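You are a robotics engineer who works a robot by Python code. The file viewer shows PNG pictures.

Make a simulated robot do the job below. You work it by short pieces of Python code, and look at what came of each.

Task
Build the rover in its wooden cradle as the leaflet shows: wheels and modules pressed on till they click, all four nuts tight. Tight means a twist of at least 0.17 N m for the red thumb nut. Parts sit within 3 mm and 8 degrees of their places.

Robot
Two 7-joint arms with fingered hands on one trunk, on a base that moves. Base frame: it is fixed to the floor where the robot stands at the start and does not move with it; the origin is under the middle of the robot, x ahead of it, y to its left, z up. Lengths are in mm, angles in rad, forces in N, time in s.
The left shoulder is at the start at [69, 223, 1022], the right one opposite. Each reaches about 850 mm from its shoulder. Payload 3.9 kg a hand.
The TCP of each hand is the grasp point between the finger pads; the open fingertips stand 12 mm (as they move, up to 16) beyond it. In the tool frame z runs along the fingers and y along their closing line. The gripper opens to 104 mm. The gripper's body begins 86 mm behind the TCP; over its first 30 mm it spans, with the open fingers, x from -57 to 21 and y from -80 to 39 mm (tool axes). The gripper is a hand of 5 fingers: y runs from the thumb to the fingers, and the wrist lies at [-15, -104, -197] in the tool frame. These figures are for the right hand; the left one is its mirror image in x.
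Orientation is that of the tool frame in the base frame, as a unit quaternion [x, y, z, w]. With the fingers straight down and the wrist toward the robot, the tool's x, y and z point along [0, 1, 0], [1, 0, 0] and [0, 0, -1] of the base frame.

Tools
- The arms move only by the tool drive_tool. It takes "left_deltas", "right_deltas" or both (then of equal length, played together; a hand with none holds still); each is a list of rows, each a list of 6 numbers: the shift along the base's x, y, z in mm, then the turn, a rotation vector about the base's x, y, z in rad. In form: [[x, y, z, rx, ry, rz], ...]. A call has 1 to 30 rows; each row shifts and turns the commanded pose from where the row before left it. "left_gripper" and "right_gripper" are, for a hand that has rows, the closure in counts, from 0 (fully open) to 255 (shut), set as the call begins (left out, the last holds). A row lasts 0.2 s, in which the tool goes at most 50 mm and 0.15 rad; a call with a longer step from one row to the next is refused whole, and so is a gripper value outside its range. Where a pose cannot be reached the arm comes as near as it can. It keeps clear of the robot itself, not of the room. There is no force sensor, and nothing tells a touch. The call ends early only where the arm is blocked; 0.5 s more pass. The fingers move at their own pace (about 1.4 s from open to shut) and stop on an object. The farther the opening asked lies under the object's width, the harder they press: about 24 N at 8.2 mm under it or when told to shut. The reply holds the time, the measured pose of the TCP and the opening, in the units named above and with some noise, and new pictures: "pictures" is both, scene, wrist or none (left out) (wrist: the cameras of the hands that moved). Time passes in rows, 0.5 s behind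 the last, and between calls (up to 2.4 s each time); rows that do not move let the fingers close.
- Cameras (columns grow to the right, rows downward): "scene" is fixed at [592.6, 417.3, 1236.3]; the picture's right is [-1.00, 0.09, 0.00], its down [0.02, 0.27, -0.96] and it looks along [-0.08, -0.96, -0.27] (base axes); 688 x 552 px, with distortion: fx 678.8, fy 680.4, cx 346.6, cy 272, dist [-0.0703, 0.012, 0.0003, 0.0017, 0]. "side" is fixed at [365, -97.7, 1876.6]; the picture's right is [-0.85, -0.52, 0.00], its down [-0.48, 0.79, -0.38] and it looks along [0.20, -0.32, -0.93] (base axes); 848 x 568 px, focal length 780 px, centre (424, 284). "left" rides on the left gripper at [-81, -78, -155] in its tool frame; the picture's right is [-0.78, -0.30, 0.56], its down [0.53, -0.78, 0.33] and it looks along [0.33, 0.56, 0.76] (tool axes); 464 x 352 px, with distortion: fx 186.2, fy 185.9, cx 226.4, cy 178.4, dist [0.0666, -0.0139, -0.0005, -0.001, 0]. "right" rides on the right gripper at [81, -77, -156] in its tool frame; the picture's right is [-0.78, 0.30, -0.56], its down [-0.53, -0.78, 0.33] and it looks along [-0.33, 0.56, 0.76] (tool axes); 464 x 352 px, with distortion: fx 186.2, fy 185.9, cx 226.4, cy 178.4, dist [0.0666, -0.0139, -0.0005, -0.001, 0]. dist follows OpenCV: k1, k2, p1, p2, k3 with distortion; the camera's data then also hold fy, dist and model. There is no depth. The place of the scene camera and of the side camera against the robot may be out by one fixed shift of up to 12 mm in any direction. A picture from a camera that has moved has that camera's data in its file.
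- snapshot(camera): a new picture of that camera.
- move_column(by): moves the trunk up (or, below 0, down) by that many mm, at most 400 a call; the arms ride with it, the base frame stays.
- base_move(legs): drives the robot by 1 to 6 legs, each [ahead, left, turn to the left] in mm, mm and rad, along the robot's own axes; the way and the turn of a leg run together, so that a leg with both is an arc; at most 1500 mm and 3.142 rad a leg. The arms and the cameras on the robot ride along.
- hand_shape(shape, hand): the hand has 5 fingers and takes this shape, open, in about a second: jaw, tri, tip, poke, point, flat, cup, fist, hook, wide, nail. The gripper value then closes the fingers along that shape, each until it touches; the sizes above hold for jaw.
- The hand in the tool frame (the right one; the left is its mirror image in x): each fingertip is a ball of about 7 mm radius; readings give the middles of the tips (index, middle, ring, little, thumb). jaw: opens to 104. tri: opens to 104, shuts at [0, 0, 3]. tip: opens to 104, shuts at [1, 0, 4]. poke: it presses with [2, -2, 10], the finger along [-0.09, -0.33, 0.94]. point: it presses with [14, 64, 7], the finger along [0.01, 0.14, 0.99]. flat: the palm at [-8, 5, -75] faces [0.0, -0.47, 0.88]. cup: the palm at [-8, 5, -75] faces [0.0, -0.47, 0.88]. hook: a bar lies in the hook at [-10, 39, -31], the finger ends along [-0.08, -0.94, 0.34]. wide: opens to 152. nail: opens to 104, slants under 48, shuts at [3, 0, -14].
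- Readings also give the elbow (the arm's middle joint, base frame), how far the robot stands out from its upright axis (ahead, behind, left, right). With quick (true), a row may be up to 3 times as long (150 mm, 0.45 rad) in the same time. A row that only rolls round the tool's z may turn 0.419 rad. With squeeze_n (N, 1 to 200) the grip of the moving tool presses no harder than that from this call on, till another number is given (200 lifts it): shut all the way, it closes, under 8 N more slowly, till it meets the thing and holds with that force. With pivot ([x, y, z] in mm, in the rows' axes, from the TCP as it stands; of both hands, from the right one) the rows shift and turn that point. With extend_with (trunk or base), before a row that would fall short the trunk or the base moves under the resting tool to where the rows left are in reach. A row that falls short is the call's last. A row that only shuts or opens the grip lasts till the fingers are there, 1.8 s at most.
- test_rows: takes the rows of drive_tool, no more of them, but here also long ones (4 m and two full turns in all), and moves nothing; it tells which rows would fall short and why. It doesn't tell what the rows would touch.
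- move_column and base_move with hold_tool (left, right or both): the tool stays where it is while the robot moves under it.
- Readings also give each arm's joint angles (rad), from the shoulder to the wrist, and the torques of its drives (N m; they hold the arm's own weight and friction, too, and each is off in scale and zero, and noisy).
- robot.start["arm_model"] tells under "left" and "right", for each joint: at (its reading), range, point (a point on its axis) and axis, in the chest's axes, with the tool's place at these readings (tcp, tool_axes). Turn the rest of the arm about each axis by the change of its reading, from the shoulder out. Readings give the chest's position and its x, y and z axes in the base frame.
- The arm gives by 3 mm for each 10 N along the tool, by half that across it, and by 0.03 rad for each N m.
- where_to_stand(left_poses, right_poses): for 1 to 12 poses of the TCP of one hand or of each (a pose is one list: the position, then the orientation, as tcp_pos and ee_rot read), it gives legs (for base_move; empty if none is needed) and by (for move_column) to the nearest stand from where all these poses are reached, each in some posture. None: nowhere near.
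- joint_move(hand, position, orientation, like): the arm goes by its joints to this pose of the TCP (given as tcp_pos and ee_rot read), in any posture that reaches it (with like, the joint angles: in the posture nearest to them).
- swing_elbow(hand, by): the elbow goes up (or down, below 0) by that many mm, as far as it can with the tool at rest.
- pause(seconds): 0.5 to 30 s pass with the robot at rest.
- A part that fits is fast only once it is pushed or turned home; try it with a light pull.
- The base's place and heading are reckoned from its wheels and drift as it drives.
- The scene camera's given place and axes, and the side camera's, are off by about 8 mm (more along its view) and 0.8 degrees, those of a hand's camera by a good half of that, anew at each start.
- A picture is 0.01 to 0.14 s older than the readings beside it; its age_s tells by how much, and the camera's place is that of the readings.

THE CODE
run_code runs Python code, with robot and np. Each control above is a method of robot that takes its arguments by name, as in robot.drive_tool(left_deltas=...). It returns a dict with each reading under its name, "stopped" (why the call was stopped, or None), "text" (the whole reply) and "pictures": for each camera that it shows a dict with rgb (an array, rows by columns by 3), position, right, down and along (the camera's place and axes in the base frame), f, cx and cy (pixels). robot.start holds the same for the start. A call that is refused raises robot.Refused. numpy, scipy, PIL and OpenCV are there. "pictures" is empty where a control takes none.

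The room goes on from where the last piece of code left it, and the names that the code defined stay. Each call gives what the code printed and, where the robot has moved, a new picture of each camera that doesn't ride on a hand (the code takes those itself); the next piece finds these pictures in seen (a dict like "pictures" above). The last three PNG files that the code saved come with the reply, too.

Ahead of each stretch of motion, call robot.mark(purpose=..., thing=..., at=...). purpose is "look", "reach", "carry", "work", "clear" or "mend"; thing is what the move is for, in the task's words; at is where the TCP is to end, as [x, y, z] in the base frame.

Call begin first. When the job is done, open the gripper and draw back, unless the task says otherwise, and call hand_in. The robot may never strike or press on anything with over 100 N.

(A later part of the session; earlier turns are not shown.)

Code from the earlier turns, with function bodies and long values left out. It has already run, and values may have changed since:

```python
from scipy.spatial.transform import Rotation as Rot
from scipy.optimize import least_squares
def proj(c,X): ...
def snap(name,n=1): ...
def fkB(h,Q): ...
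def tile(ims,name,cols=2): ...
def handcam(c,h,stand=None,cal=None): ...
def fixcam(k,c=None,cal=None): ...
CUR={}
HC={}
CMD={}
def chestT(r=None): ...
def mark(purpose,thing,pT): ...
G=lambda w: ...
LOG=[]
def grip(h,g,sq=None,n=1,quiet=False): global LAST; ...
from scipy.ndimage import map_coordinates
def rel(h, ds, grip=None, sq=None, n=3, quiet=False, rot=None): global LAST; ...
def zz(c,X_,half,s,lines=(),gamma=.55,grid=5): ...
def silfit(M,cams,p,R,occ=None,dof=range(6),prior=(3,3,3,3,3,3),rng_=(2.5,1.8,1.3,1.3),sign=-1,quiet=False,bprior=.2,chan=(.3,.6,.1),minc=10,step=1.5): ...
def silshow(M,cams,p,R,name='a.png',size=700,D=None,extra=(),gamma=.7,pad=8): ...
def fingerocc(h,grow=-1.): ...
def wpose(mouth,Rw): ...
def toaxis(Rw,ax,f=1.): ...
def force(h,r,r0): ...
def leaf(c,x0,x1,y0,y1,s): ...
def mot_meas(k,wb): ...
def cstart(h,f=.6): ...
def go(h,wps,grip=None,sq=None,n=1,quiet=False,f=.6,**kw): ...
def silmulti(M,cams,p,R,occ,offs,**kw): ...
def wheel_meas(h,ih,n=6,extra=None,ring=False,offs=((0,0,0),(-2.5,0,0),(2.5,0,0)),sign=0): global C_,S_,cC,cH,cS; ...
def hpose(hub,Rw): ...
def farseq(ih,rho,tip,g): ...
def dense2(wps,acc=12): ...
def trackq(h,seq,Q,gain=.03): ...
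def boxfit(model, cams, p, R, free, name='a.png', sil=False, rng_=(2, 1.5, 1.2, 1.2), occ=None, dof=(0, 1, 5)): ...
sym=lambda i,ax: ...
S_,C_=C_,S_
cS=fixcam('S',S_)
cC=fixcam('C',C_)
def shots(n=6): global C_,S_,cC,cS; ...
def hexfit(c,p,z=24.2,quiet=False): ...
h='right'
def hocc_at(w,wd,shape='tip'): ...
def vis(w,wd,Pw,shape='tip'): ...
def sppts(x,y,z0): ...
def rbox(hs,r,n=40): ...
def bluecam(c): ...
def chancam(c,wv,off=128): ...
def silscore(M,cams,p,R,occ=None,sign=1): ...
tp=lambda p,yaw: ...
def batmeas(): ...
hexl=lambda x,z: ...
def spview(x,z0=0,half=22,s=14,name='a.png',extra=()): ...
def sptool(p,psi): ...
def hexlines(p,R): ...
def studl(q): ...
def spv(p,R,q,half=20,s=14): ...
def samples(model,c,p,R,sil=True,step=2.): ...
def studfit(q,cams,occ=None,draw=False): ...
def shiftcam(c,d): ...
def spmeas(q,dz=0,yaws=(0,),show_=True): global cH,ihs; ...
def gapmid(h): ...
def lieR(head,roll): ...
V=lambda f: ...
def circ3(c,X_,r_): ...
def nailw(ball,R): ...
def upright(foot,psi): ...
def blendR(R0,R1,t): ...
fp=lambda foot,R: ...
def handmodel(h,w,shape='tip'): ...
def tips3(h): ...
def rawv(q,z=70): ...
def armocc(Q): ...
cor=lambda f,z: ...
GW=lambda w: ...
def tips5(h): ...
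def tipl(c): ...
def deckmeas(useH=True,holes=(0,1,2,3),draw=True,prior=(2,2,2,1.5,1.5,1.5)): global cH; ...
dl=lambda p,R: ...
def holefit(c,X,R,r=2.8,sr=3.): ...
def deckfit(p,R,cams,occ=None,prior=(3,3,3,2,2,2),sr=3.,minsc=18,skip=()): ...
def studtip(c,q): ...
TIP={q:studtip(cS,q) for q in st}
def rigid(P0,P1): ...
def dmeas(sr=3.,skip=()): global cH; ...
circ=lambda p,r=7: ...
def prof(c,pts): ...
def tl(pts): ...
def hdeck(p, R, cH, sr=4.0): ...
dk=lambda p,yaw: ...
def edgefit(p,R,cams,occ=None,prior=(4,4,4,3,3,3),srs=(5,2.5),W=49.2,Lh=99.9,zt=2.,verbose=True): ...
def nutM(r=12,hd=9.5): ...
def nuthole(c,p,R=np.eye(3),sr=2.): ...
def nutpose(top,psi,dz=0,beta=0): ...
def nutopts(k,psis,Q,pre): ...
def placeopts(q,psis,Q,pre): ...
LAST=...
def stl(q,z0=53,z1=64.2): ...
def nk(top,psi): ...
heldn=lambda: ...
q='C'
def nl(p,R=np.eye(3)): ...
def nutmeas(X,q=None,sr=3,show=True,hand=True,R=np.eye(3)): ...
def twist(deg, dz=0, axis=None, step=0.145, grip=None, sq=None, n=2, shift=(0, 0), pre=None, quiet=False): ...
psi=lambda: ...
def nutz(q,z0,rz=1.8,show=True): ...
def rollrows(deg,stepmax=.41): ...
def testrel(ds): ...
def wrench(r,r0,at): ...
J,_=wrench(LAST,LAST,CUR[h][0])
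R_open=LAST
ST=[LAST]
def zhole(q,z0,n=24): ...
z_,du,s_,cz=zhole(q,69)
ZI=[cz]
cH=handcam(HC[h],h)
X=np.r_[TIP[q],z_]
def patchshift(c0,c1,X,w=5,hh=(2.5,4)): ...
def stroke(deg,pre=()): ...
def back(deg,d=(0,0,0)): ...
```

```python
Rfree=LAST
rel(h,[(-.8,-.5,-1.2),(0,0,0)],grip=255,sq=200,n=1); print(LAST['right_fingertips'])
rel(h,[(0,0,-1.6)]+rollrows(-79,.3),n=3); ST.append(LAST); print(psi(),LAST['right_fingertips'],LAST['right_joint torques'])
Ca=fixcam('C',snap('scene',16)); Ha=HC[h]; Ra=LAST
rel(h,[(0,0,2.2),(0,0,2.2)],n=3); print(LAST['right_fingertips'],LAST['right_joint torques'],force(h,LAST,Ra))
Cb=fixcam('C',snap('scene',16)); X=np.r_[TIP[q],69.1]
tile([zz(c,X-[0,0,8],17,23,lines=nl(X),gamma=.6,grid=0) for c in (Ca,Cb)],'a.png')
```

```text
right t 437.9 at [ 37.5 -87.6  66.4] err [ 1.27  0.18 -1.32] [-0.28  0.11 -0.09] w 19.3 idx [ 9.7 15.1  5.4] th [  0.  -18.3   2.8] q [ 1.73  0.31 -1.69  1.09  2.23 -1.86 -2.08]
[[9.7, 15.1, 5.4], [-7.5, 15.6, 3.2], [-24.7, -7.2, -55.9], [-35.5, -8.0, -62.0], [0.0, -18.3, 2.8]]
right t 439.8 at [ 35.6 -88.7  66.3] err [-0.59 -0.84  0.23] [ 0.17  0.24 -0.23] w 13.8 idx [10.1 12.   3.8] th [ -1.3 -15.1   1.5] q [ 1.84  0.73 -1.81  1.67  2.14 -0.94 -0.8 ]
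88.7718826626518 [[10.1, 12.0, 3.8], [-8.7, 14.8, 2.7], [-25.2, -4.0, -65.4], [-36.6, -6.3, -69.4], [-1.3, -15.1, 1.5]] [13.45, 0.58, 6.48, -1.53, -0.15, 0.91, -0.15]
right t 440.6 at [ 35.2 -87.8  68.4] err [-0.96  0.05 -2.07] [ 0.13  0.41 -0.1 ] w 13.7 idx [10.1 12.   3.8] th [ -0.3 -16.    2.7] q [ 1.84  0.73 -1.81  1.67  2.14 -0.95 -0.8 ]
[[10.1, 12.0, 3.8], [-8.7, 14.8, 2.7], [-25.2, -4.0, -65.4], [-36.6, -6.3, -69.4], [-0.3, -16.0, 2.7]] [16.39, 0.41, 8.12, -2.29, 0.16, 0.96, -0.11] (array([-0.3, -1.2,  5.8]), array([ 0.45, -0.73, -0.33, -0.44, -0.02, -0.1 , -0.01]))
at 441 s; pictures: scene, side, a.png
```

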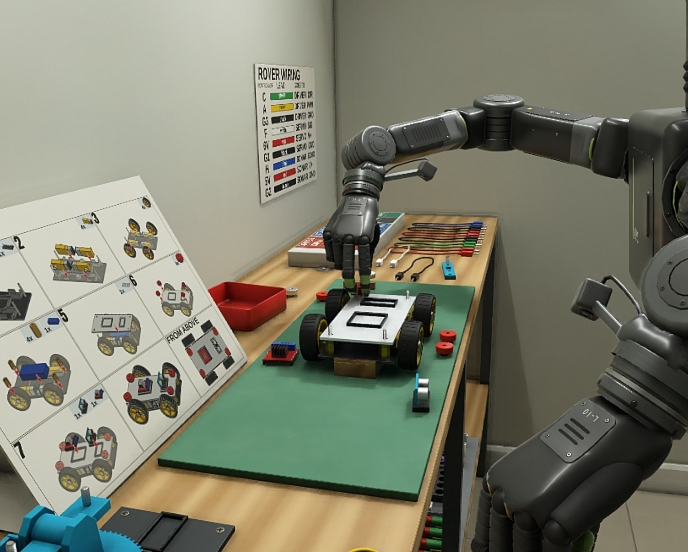

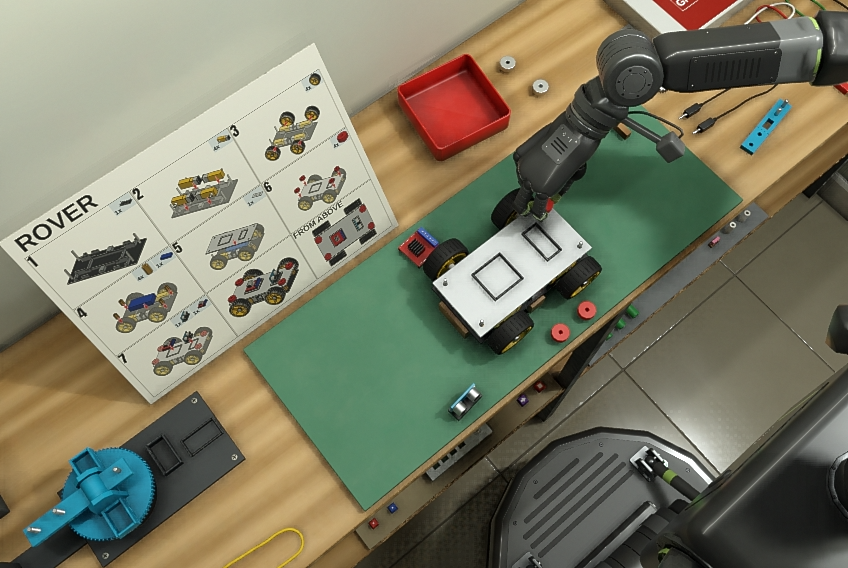

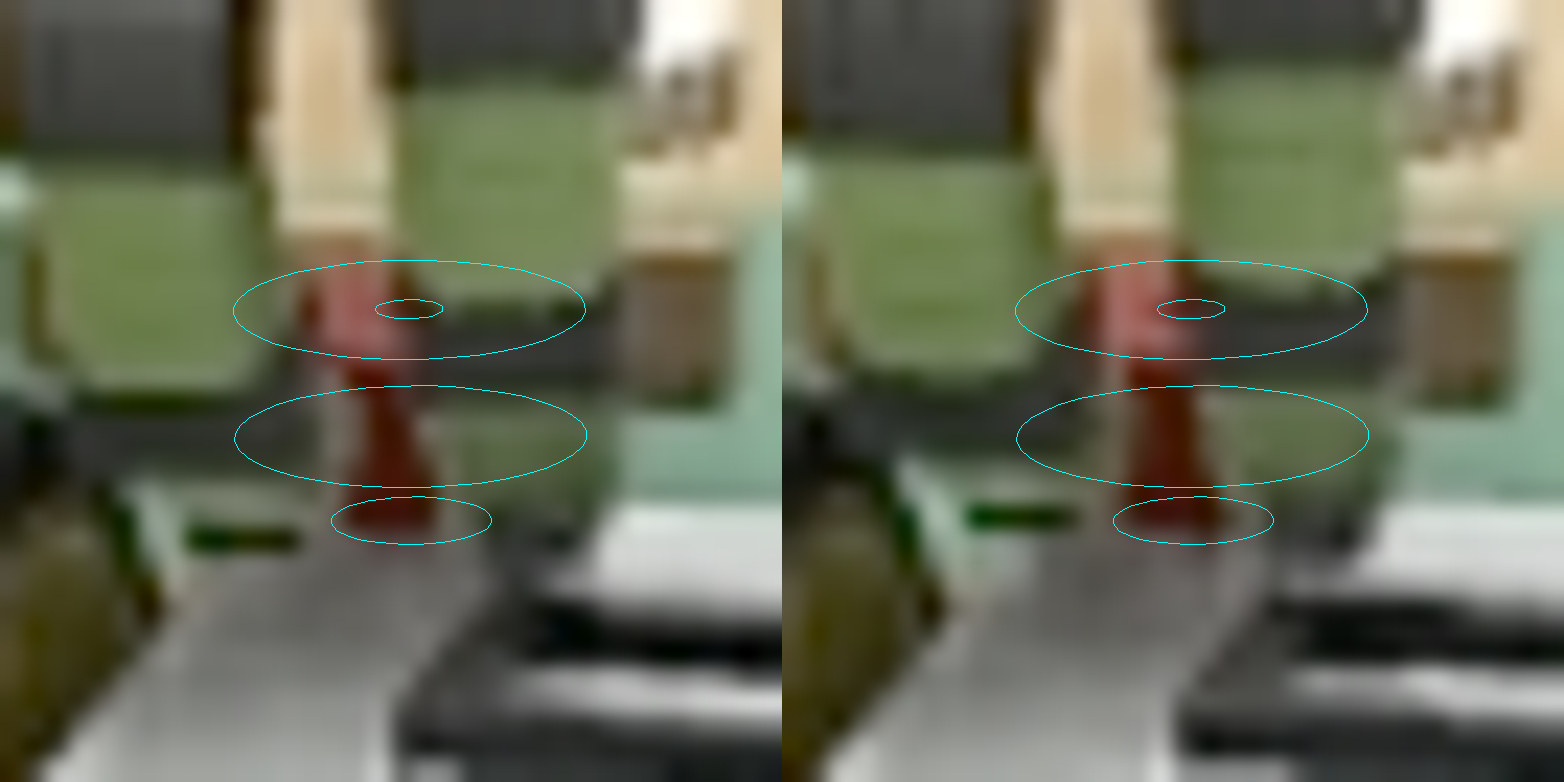

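```python
back(79,(0,0,-2.2))
Xf=np.array([20,-38,57.]); Xe=np.array([22,-99.5,53.])
for c in ZI: print(patchshift(ZI[0],c,np.r_[TIP[q],69]),patchshift(ZI[0],c,np.array([24,54,57.]),w=6,hh=(4,4)),patchshift(ZI[0],c,np.array([26,-38,57.]),w=4,hh=(3,3)))
for i in range(46,74):
    e=LOG[i]; print(i,np.array(e[3]['right_fingertips'])[[0,4],0],(e[2][0]-e[1][0]).round(1),force(h,e[3],LOG[i-1][3])[0])
tile([zz(c,X-[0,0,8],17,23,lines=nl(X)[3:],gamma=.6,grid=0) for c in (ZI[0],ZI[-1])],'a.png')
```

```text
back psi 168.2 [ 37.3 -86.8  68.3] z 69.09 0.34 68 dz (np.float64(-0.188), np.float64(0.43)) tq [16.73, 0.25, 5.09, -0.48, 0.34, -0.36, -0.03]
(np.float64(-0.0), np.float64(0.0)) (np.float64(-0.0), np.float64(0.0)) (np.float64(-0.0), np.float64(0.0))
(np.float64(-0.074), np.float64(-0.12)) (np.float64(-0.022), np.float64(0.04)) (np.float64(-0.018), np.float64(0.22))
(np.float64(-0.057), np.float64(0.37)) (np.float64(0.192), np.float64(0.02)) (np.float64(0.184), np.float64(0.36))
(np.float64(-0.188), np.float64(0.43)) (np.float64(0.215), np.float64(0.35)) (np.float64(0.228), np.float64(1.21))
46 [ 0.6 -0.3] [-0.7 -1.3  0.4] [-2.1 -1.4  4.6]
47 [ 0.6 -0.3] [ 1.5  0.9 -1.3] [-0.7  0.4 -0.3]
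48 [0.4 0.4] [-1.4  0.6  1.6] [-25.7 -13.9   9.9]
49 [0.4 0.4] [ 0.1 -0.5 -1.2] [ 1.7  1.7 -1. ]
50 [ 0.4 -0.7] [-0.6  1.1  0.9] [1.5 0.5 0. ]
51 [-0.1  2.1] [-4.2  1.9  1.2] [15.8  3.9 -5.1]
52 [ 2.3 -2.2] [ 1.9 -1.6  0.7] [-16.1  -4.7   4.8]
53 [ 0.3 -0.1] [-3.4 -0.1  1.1] [11.   2.  -4.3]
54 [ 0.7 -1.4] [ 5.3 -0.2 -0.2] [-16.   -5.3   4.9]
55 [-0.2  0. ] [-0.3  0.1 -2.5] [ 1.8  1.4 11.5]
56 [-0.2  0. ] [-0.9 -0.2  1.8] [ 0.1  1.1 -1. ]
57 [ 0.1 -0.4] [ 1.  -0.5  0.1] [-5.6 -6.6  4.1]
58 [0.1 0.8] [0.8 0.7 0.8] [-1.3 -1.7  1.3]
59 [1.1 0.8] [-6.8  0.5  0.1] [16.   3.4 -5.4]
60 [-1.  -0.8] [ 1.2 -1.4  0.7] [-16.9  -3.5   5.1]
61 [ 0.2 -0.9] [ 1.1 -0.9  1.7] [6.9 7.9 1.1]
62 [ 0.2 -0.9] [ 0.  -0.9 -1.4] [ 1.2  2.4 -1.1]
63 [0.1 1.2] [ 0.2  2.1 -0.7] [ 0.4 -3.   7.2]
64 [0.1 0. ] [ 0.1 -1.8  0.9] [-0.3 -0.  -0.7]
65 [-1.5 -2.3] [ 6.8 -3.3  1.7] [-7.9  2.3 -2.1]
66 [-0.1  0.3] [-4.3 -1.7  0.4] [15.2 -3.1  3.9]
67 [0.5 0.3] [ 0.5 -0.4 -1.4] [-8.4 -5.4  1.9]
68 [0.5 0.3] [-1.4 -0.6 -0.1] [-3.  -0.3  1.5]
69 [-0.2  0. ] [ 1.3 -1.4 -0.1] [ 1.9 -5.   9.1]
70 [-0.2  0. ] [ 0.6 -0.9 -0.4] [ 0.1 -0.1 -0. ]
71 [-0.2  0. ] [ 1.4 -0.6 -0.8] [ 0.2  0.1 -0. ]
72 [-1.7 -5.1] [ 8.1 -1.9  1.2] [-16.2   0.6  -1.4]
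73 [ 1.6 -1.1] [-2.4 -0.3 -0.5] [21.3 -1.2  1.3]
at 443 s; pictures: scene, side, a.png
```

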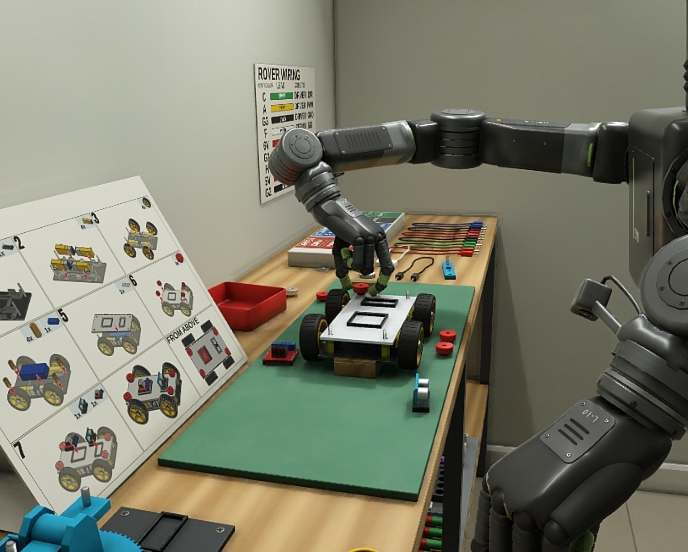

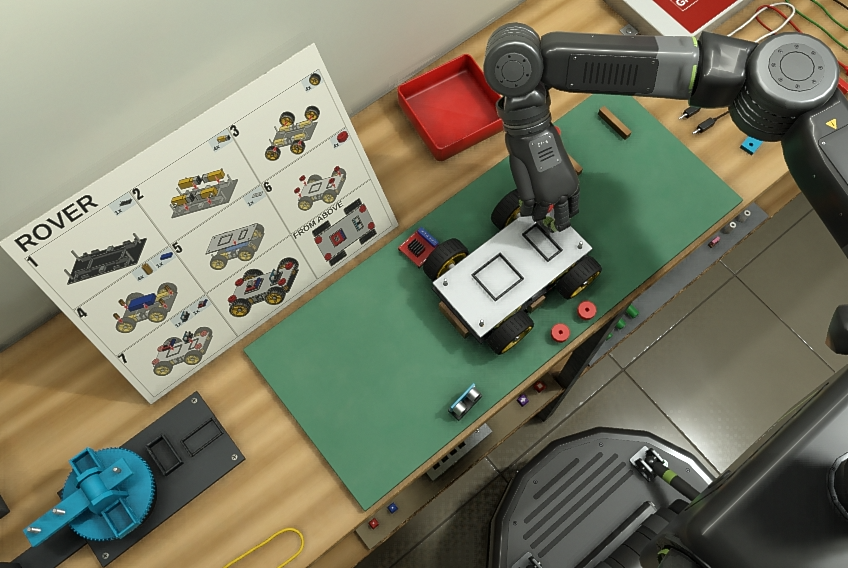

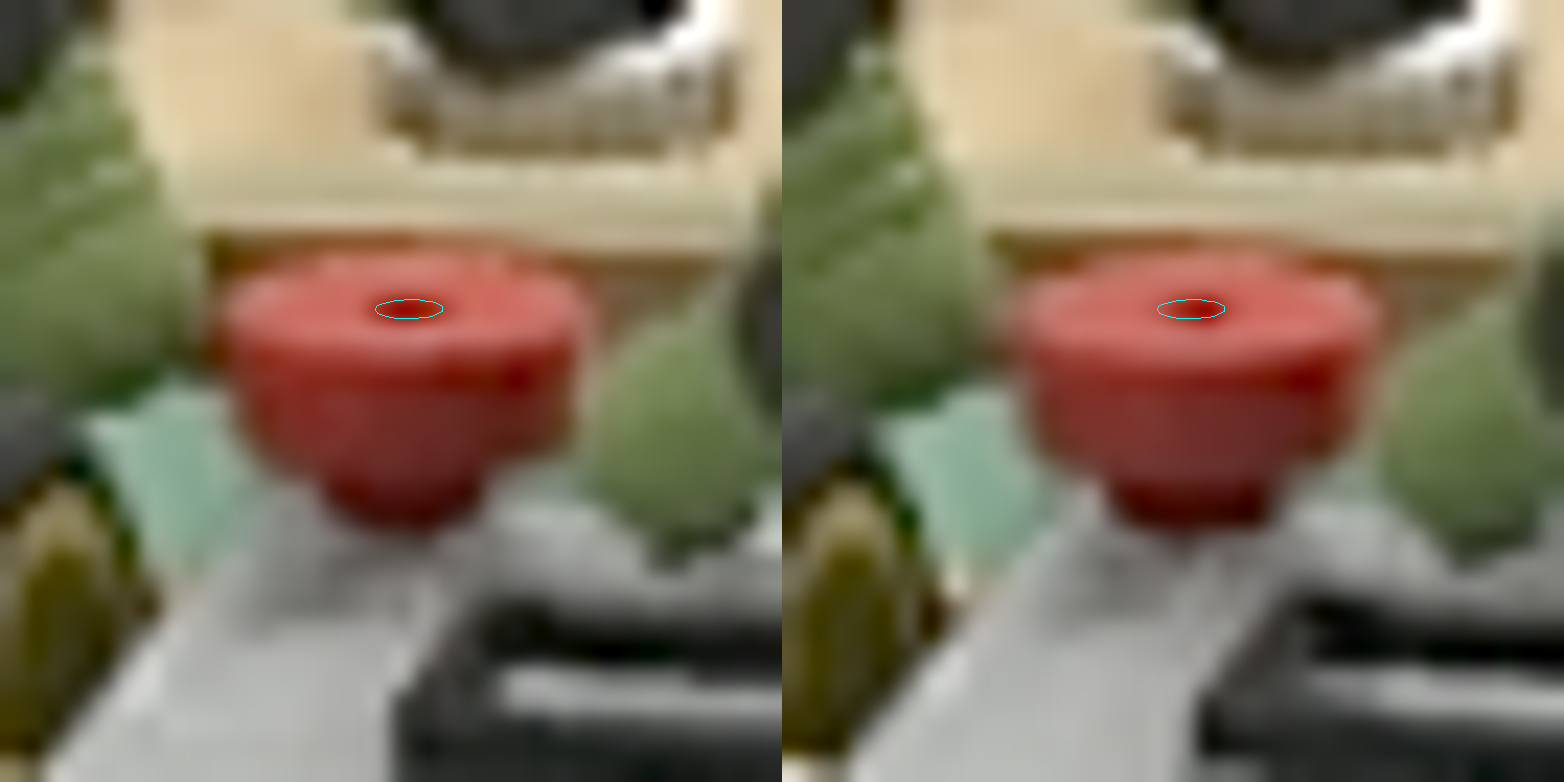

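```python
REF={'C':[np.array([24,54,57.]),np.array([26,-38,57.])]}
def relz(c,c0=None):
    c0=c0 or ZI[0]; return round(patchshift(c0,c,np.r_[TIP[q],69])[0]-np.mean([patchshift(c0,c,X_,w=5,hh=(3,3))[0] for X_ in REF[q]]),2)
def stroke(deg,d=None,post=()):
    rel(h,([d] if d is not None else [])+[(0,0,0),(0,0,0)]+rollrows(-deg,.33)+list(post),grip=255,sq=200,n=3,quiet=True); ST.append(LAST); ft=np.array(LAST['right_fingertips'])[[0,1,4]]
    ez=np.degrees(Rot.from_matrix(CUR[h][1]@CMD[h][1].T).as_rotvec())
    print('t',LAST['time_s'],'psi %.1f'%psi(),CUR[h][0].round(1),'ez',ez.round(2),'tips',ft.tolist(),'tq',LAST['right_joint torques'],'w',LAST['right_width'])
def back(deg,d=(0,0,0)):
    rel(h,[(0,0,0)]+([d] if np.any(d) else [])+rollrows(deg,.41),grip=G(33),sq=200,n=1,quiet=True)
    z_,du,s_,cz=zhole(q,69,16); ZI.append(cz); print('   back psi %.1f'%psi(),CUR[h][0].round(1),'z',z_,du,s_,'rel dz',relz(cz))
print([relz(c) for c in ZI])
stroke(79,(0,0,-.6)); back(79); stroke(79)
```

```text
[np.float64(-0.0), np.float64(-0.06), np.float64(-0.2), np.float64(-0.36)]
t 446.5 psi 88.9 [ 35.5 -88.7  68.2] ez [-0.04  0.34 -0.06] tips [[8.8, 13.2, 3.9], [-9.3, 14.4, 3.0], [0.1, -16.3, 2.2]] tq [13.88, 0.7, 6.85, -0.85, 0.36, 0.31, -0.07] w 14.5
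   back psi 168.1 [ 36.7 -88.6  66.5] z 68.96 0.26 68 rel dz -0.51
t 451.8 psi 89.1 [ 37.3 -88.7  67.7] ez [0.15 0.39 0.1 ] tips [[8.8, 14.0, 3.9], [-9.1, 12.9, 2.7], [0.4, -17.0, 2.4]] tq [13.53, 0.31, 6.96, -0.16, 0.51, 0.25, -0.04] w 15.7
at 452 s; pictures: scene, side
```

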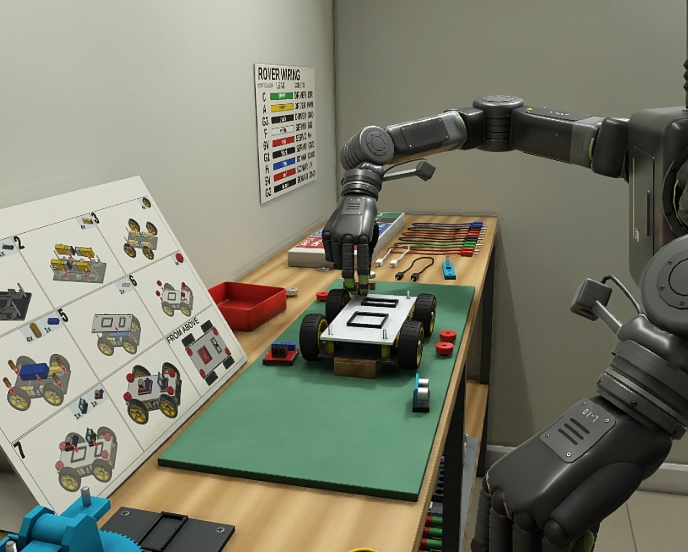

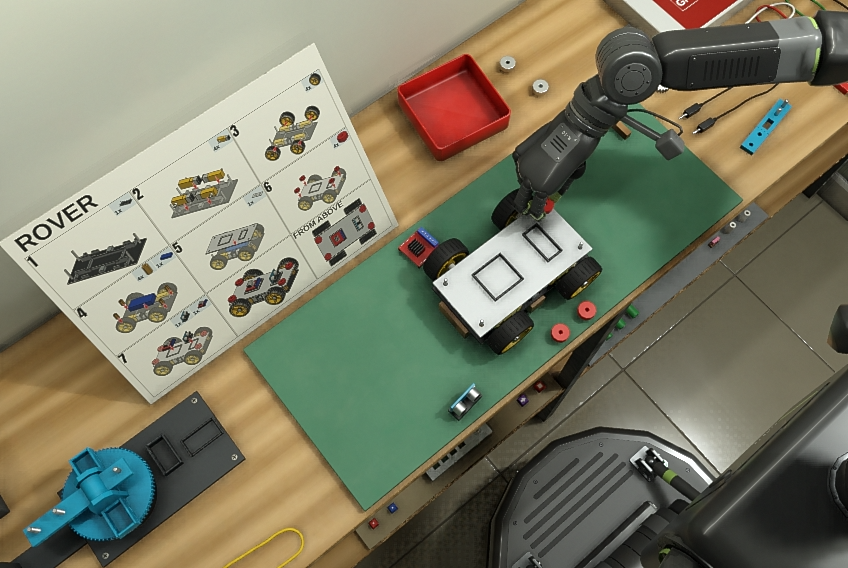

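```python
def stroke(deg,d=(0,0,0),press=1.0,full=True):
    if full: rel(h,[d,(0,0,0)] if np.any(d) else [(0,0,0)],grip=255,sq=200,n=1,quiet=True); w0=LAST['right_width']; pre=[]
    else: pre=([d] if np.any(d) else [])+[(0,0,0)]; w0=None
    rel(h,pre+([(0,0,-press)] if press else [])+rollrows(-deg,.33),grip=None if full else 255,sq=None if full else 200,n=3,quiet=True); ST.append(LAST); ft=np.array(LAST['right_fingertips'])
    ez=np.degrees(Rot.from_matrix(CUR[h][1]@CMD[h][1].T).as_rotvec())
    print('t',LAST['time_s'],'psi %.1f'%psi(),CUR[h][0].round(1),'ez',ez.round(2),'tips',ft[[0,1,4]].tolist(),ft[2:4,2],'tq',LAST['right_joint torques'],'w',w0,LAST['right_width'])
back(79,(-.3,.8,1.0)); stroke(79)
```

```text
back psi 167.8 [ 38.5 -87.8  69.4] z 68.67 0.5 67 rel dz -0.83
t 458.1 psi 89.2 [ 36.8 -87.9  69. ] ez [0.15 0.15 0.17] tips [[9.1, 14.2, 4.2], [-8.3, 13.3, 4.5], [-1.4, -15.5, 3.0]] [-64.4 -71.2] tq [13.27, -0.29, 6.26, 1.08, 0.59, 0.32, 0.11] w 14.3 13.1
at 458 s; pictures: scene, side
```

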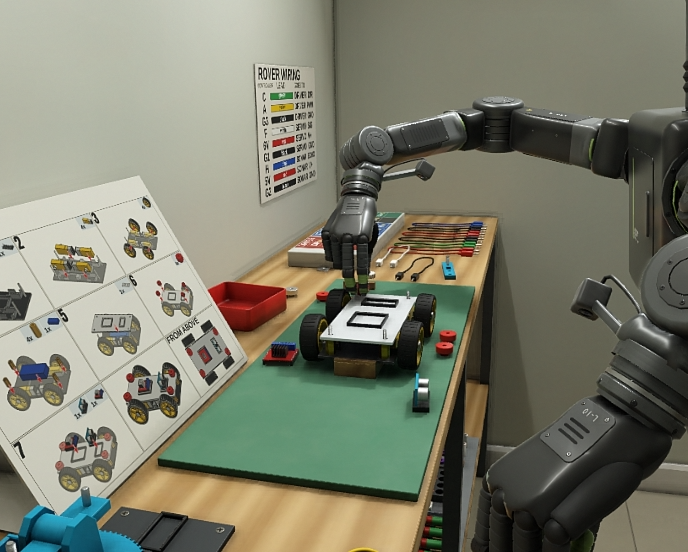

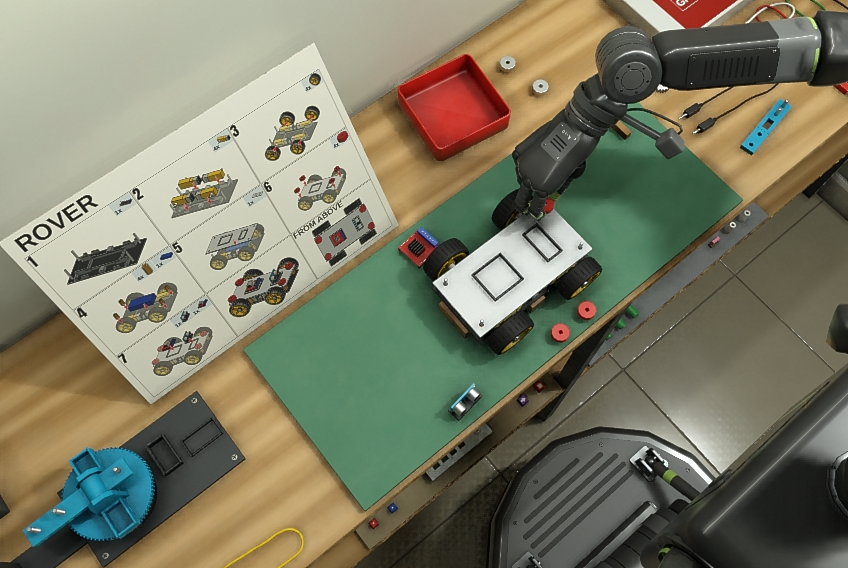

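```python
WQ=np.array([1/.5,1/.5,1/.3,1/.3,1/.06,1/.06,1/.03])
def twistest(rs,nref,at):
    J,_=wrench(rs[-1],rs[-1],at); T=np.array([r[h+'_joint torques'] for r in rs]); t0=T[:nref].mean(0); A_=J[:,[0,1,2,5]]*WQ[:,None]; out=[]
    for t in T:
        x=np.linalg.lstsq(A_,(t-t0)*WQ,rcond=None)[0]; out.append(x); print('F',x[:3].round(1),'cw twist %.3f'%-x[3],'res',((t-t0)-J[:,[0,1,2,5]]@x).round(2))
    print('sd',np.sqrt(np.diag(np.linalg.inv(A_.T@A_))).round(3)); return np.array(out)
_=twistest(ST,6,np.r_[TIP[q],65]); print(wrench(LAST,LAST,np.r_[TIP[q],65])[0].round(3))
```

```text
F [ 2.2 -0.6  1.1] cw twist 0.008 res [ 0.79  0.03 -0.32  0.25 -0.01  0.01  0.  ]
F [-0.6 -0.   0.3] cw twist 0.062 res [-0.18  0.13  0.06 -0.    0.    0.   -0.  ]
F [-0.3 -0.9  1.5] cw twist -0.009 res [-0.06 -0.76 -0.02 -0.53  0.02 -0.02 -0.  ]
F [ 2.   1.2 -2.7] cw twist 0.029 res [-0.07  0.21  0.06  0.16 -0.01  0.    0.  ]
F [-1.3 -0.2  0. ] cw twist -0.037 res [-0.2   0.19  0.03 -0.06  0.01  0.   -0.  ]
F [-2.   0.5 -0.3] cw twist -0.052 res [-0.27  0.19  0.2   0.19 -0.02  0.    0.  ]
F [-2.7  2.1 -2.5] cw twist 0.095 res [ 0.58  0.23  0.13  0.98 -0.08  0.01  0.01]
sd [0.25 0.46 0.69 0.04]
[[ 0.2   0.    0.44  0.01 -1.    0.  ]
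 [ 0.13 -0.4   0.02  0.16 -0.   -0.99]
 [ 0.11  0.2   0.39  0.74 -0.66  0.12]
 [-0.36  0.18 -0.04 -0.02  0.17  0.99]
 [-0.14  0.12  0.07  0.61  0.79 -0.12]
 [ 0.17  0.14  0.06  0.67 -0.59 -0.45]
 [-0.04  0.01  0.01  0.    0.61 -0.79]]
at 458 s; pictures: none, as the robot has not moved
```

```python
back(79,(-1.,-.3,0)); stroke(79); _=twistest(ST,6,np.r_[TIP[q],65])
```

```text
back psi 168.4 [ 35.9 -87.1  69.5] z 68.37 0.56 54 rel dz -1.14
t 464.1 psi 89.1 [ 36.2 -87.   68.3] ez [0.38 0.04 0.12] tips [[9.8, 11.4, 4.0], [-7.1, 14.5, 3.1], [-1.7, -16.9, 3.2]] [-65.4 -70.1] tq [12.51, 0.86, 5.82, -0.52, 0.23, -0.07, -0.11] w 14.7 11.6
F [ 2.2 -0.6  1.1] cw twist 0.009 res [ 0.79  0.04 -0.33  0.24 -0.01  0.01  0.  ]
F [-0.6 -0.   0.3] cw twist 0.062 res [-0.18  0.13  0.06 -0.    0.    0.   -0.  ]
F [-0.3 -0.9  1.5] cw twist -0.009 res [-0.06 -0.76 -0.02 -0.54  0.02 -0.02 -0.  ]
F [ 2.   1.2 -2.7] cw twist 0.029 res [-0.07  0.22  0.06  0.17 -0.01  0.    0.  ]
F [-1.3 -0.2  0. ] cw twist -0.038 res [-0.2   0.18  0.03 -0.06  0.01  0.   -0.  ]
F [-2.1  0.5 -0.2] cw twist -0.052 res [-0.28  0.19  0.2   0.19 -0.02  0.    0.  ]
F [-2.7  2.1 -2.5] cw twist 0.096 res [ 0.56  0.23  0.13  0.99 -0.08  0.01  0.01]
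F [-2.1 -0.8 -2.3] cw twist -0.096 res [-0.39  0.32  0.1  -0.05  0.01  0.   -0.  ]
sd [0.25 0.47 0.69 0.04]
at 464 s; pictures: scene, side
```

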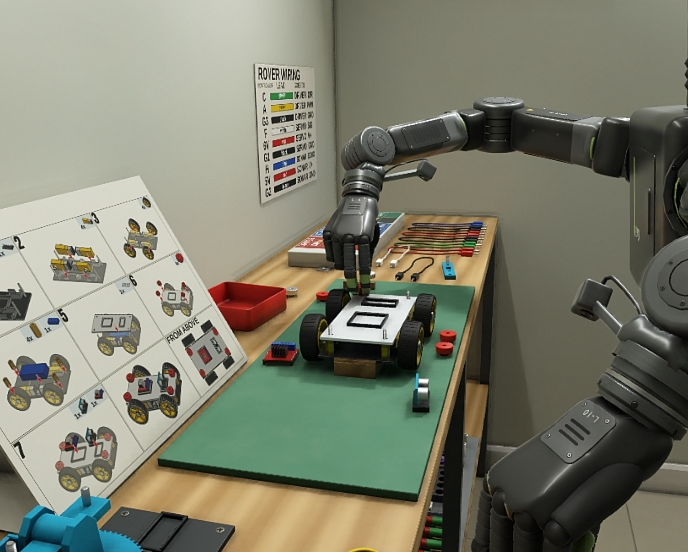

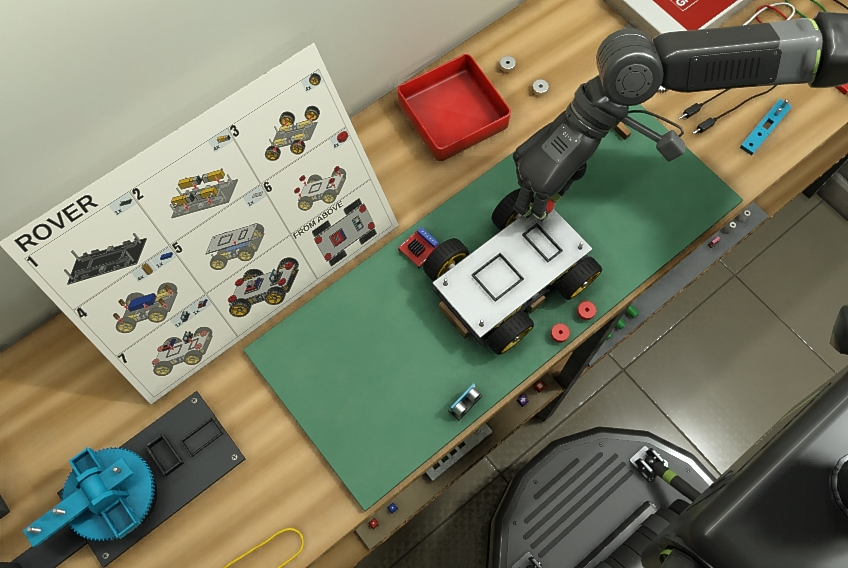

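```python
back(79,(.5,-.5,0)); stroke(79); _=twistest(ST,6,np.r_[TIP[q],65])
X=np.r_[TIP[q],68.3]
tile([zz(c,X-[0,0,8],13,20,lines=nl(X)[3:],gamma=.6,grid=0) for c in ZI[-6:]],'a.png',cols=3)
```

```text
back psi 168.0 [ 37.  -87.1  67. ] z 68.09 0.67 60 rel dz -1.3
t 470.3 psi 89.1 [ 36.4 -87.6  65.9] ez [0.13 0.07 0.1 ] tips [[8.1, 12.9, 4.2], [-8.3, 13.2, 3.5], [0.0, -17.1, 1.6]] [-64.8 -70.8] tq [13.25, 0.12, 6.58, -0.68, 0.35, 0.24, -0.07] w 15.5 13.3
F [ 2.2 -0.6  1.1] cw twist 0.007 res [ 0.79  0.03 -0.32  0.26 -0.01  0.01  0.  ]
F [-0.6 -0.   0.3] cw twist 0.062 res [-0.18  0.13  0.06 -0.01  0.    0.   -0.  ]
F [-0.3 -0.9  1.5] cw twist -0.009 res [-0.06 -0.76 -0.02 -0.54  0.02 -0.02 -0.  ]
F [ 2.1  1.2 -2.7] cw twist 0.028 res [-0.07  0.22  0.07  0.17 -0.01  0.    0.  ]
F [-1.3 -0.2  0. ] cw twist -0.037 res [-0.21  0.19  0.03 -0.07  0.01  0.   -0.  ]
F [-2.1  0.5 -0.2] cw twist -0.051 res [-0.28  0.2   0.19  0.18 -0.02  0.    0.  ]
F [-2.7  2.1 -2.5] cw twist 0.097 res [ 0.57  0.24  0.12  0.97 -0.08  0.02  0.01]
F [-2.1 -0.8 -2.3] cw twist -0.094 res [-0.39  0.32  0.09 -0.06  0.01  0.   -0.  ]
F [-1.5  0.2 -1.1] cw twist -0.047 res [-0.28 -0.16  0.14 -0.12 -0.   -0.01  0.  ]
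sd [0.25 0.47 0.69 0.04]
at 470 s; pictures: scene, side, a.png
```

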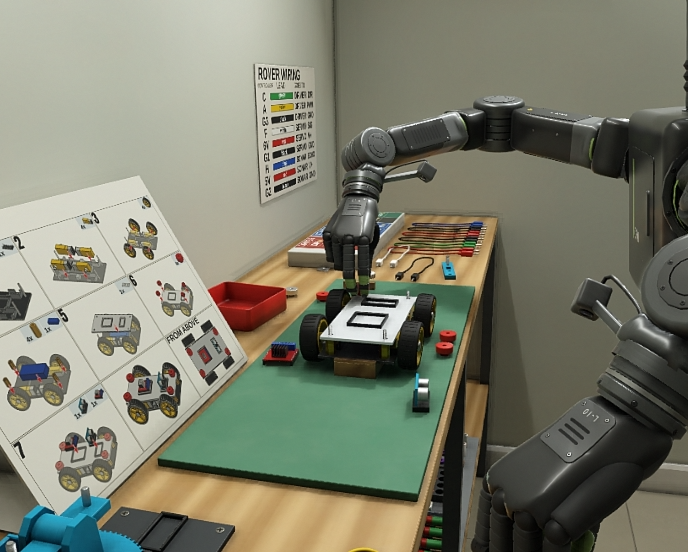

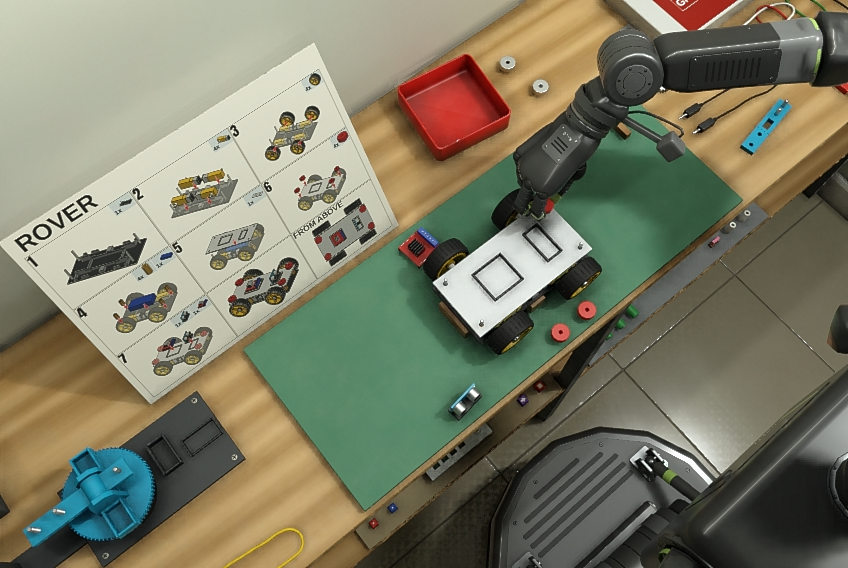

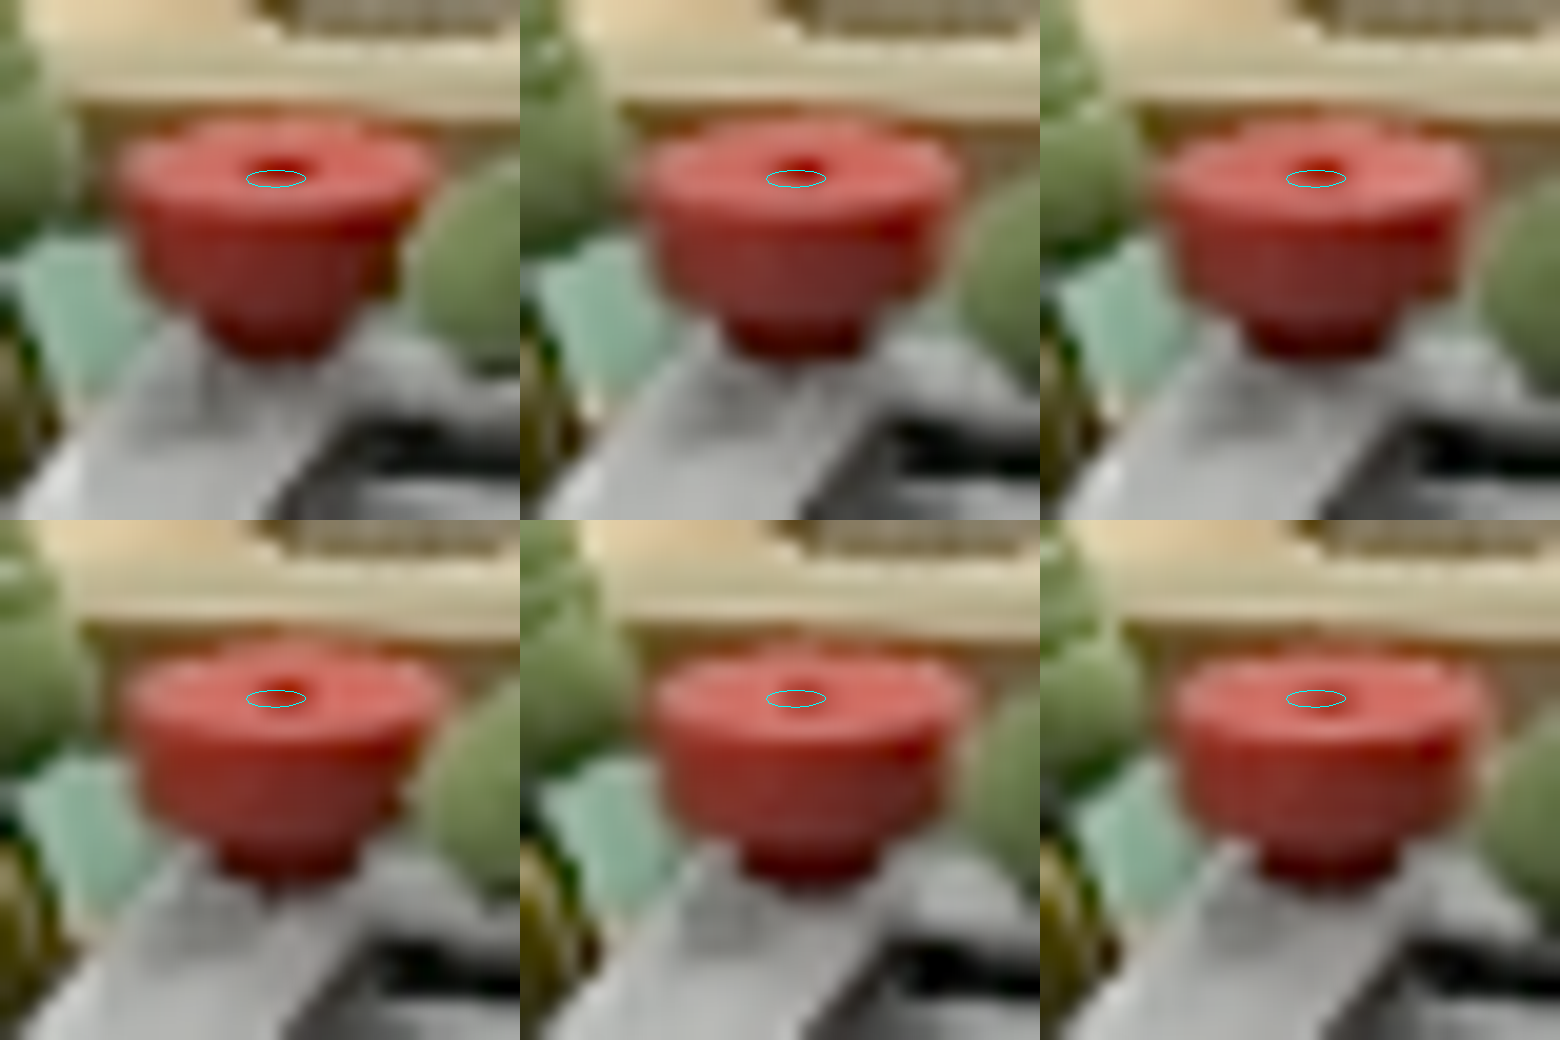

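```python
def twistest(rs,nref,at,last=1):
    J,_=wrench(rs[-1],rs[-1],at); T=np.array([r[h+'_joint torques'] for r in rs]); t0=T[:nref].mean(0); A_=J[:,[0,1,2,5]]*WQ[:,None]
    for t in T[-last:]:
        x=np.linalg.lstsq(A_,(t-t0)*WQ,rcond=None)[0]; print('F',x[:3].round(1),'cw twist %.3f'%-x[3])
    return -x[3]
def back(deg,d=(0,0,0)):
    rel(h,[(0,0,0)]+([d] if np.any(d) else [])+rollrows(deg,.41),grip=G(33),sq=200,n=1,quiet=True)
    z_,du,s_,cz=zhole(q,68.2,16); ZI.append(cz); print('   back psi %.1f'%psi(),CUR[h][0].round(1),'z',z_,du,s_,'rel dz',relz(cz))
back(79,(0,-.3,1.6)); stroke(79); tw=twistest(ST,9,np.r_[TIP[q],65])
```

```text
back psi 168.0 [ 37.1 -88.   68.3] z 68.06 0.6 65 rel dz -1.4
t 476.6 psi 88.8 [ 37.  -87.7  68. ] ez [ 0.16  0.26 -0.25] tips [[7.4, 14.0, 4.7], [-9.1, 13.0, 4.2], [-0.9, -15.2, 2.0]] [-64.7 -70.7] tq [13.08, -0.72, 5.74, 0.88, 0.45, 0.12, 0.03] w 16.3 14.2
F [-2.   1.3 -2.7] cw twist 0.015
at 477 s; pictures: scene, side
```

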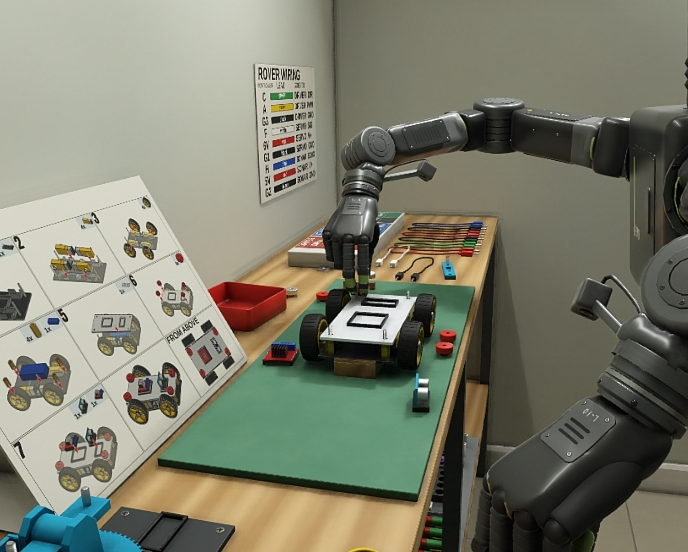

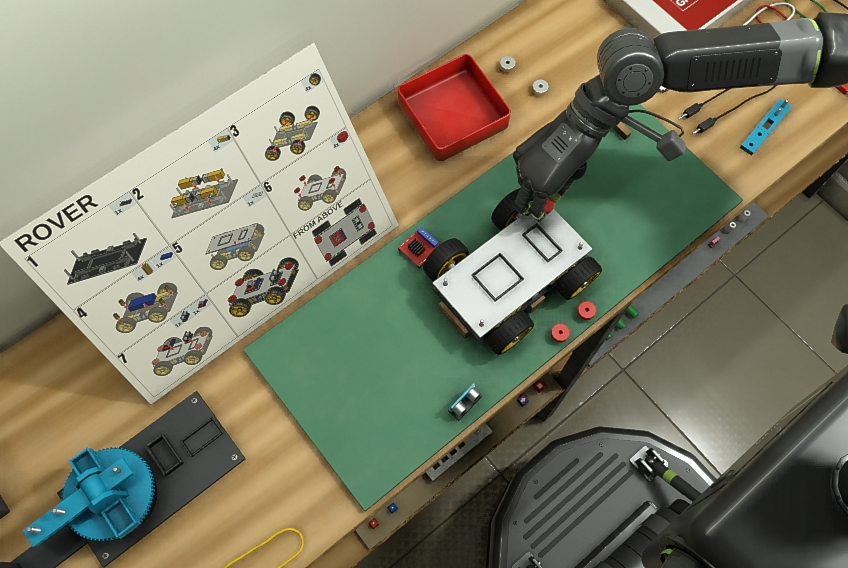

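```python
for i in range(2):
    back(79,(0,0,.7)); stroke(79); tw=twistest(ST,9,np.r_[TIP[q],65])
    ft=np.array(LAST['right_fingertips']); dif=ft[:2,0].mean()-ft[4,0]; print('dif',dif.round(1))
    if tw>.13 or dif>3: break
X=np.r_[TIP[q],68.]
tile([zz(c,X-[0,0,8],13,20,lines=nl(X)[3:],gamma=.8,grid=0) for c in ZI[-6:]],'a.png',cols=3)
```

```text
back psi 168.0 [ 36.1 -87.2  65.4] z 67.86 0.64 68 rel dz -1.51
t 483.7 psi 89.0 [ 36.2 -87.2  66.7] ez [0.2  0.13 0.01] tips [[8.9, 10.9, 3.2], [-9.0, 14.7, 4.3], [-1.5, -17.4, 3.3]] [-66.3 -70.6] tq [12.61, 0.54, 5.88, -1.73, -0.27, 0.26, -0.18] w 13.7 12.4
F [ 1.3 -1.3 -2.6] cw twist -0.040
dif 1.5
   back psi 168.0 [ 36.7 -87.5  66.1] z 67.89 0.22 45 rel dz -1.67
t 490.9 psi 89.0 [ 35.9 -87.8  65.6] ez [0.24 0.15 0.02] tips [[10.8, 11.3, 2.6], [-9.2, 13.5, 2.8], [-0.4, -16.0, 1.6]] [-64.3 -70. ] tq [13.33, 0.05, 5.72, -0.33, 0.1, 0.35, -0.02] w 14.0 14.3
F [-0.   0.4 -2.7] cw twist 0.066
dif 1.2
at 491 s; pictures: scene, side, a.png
```

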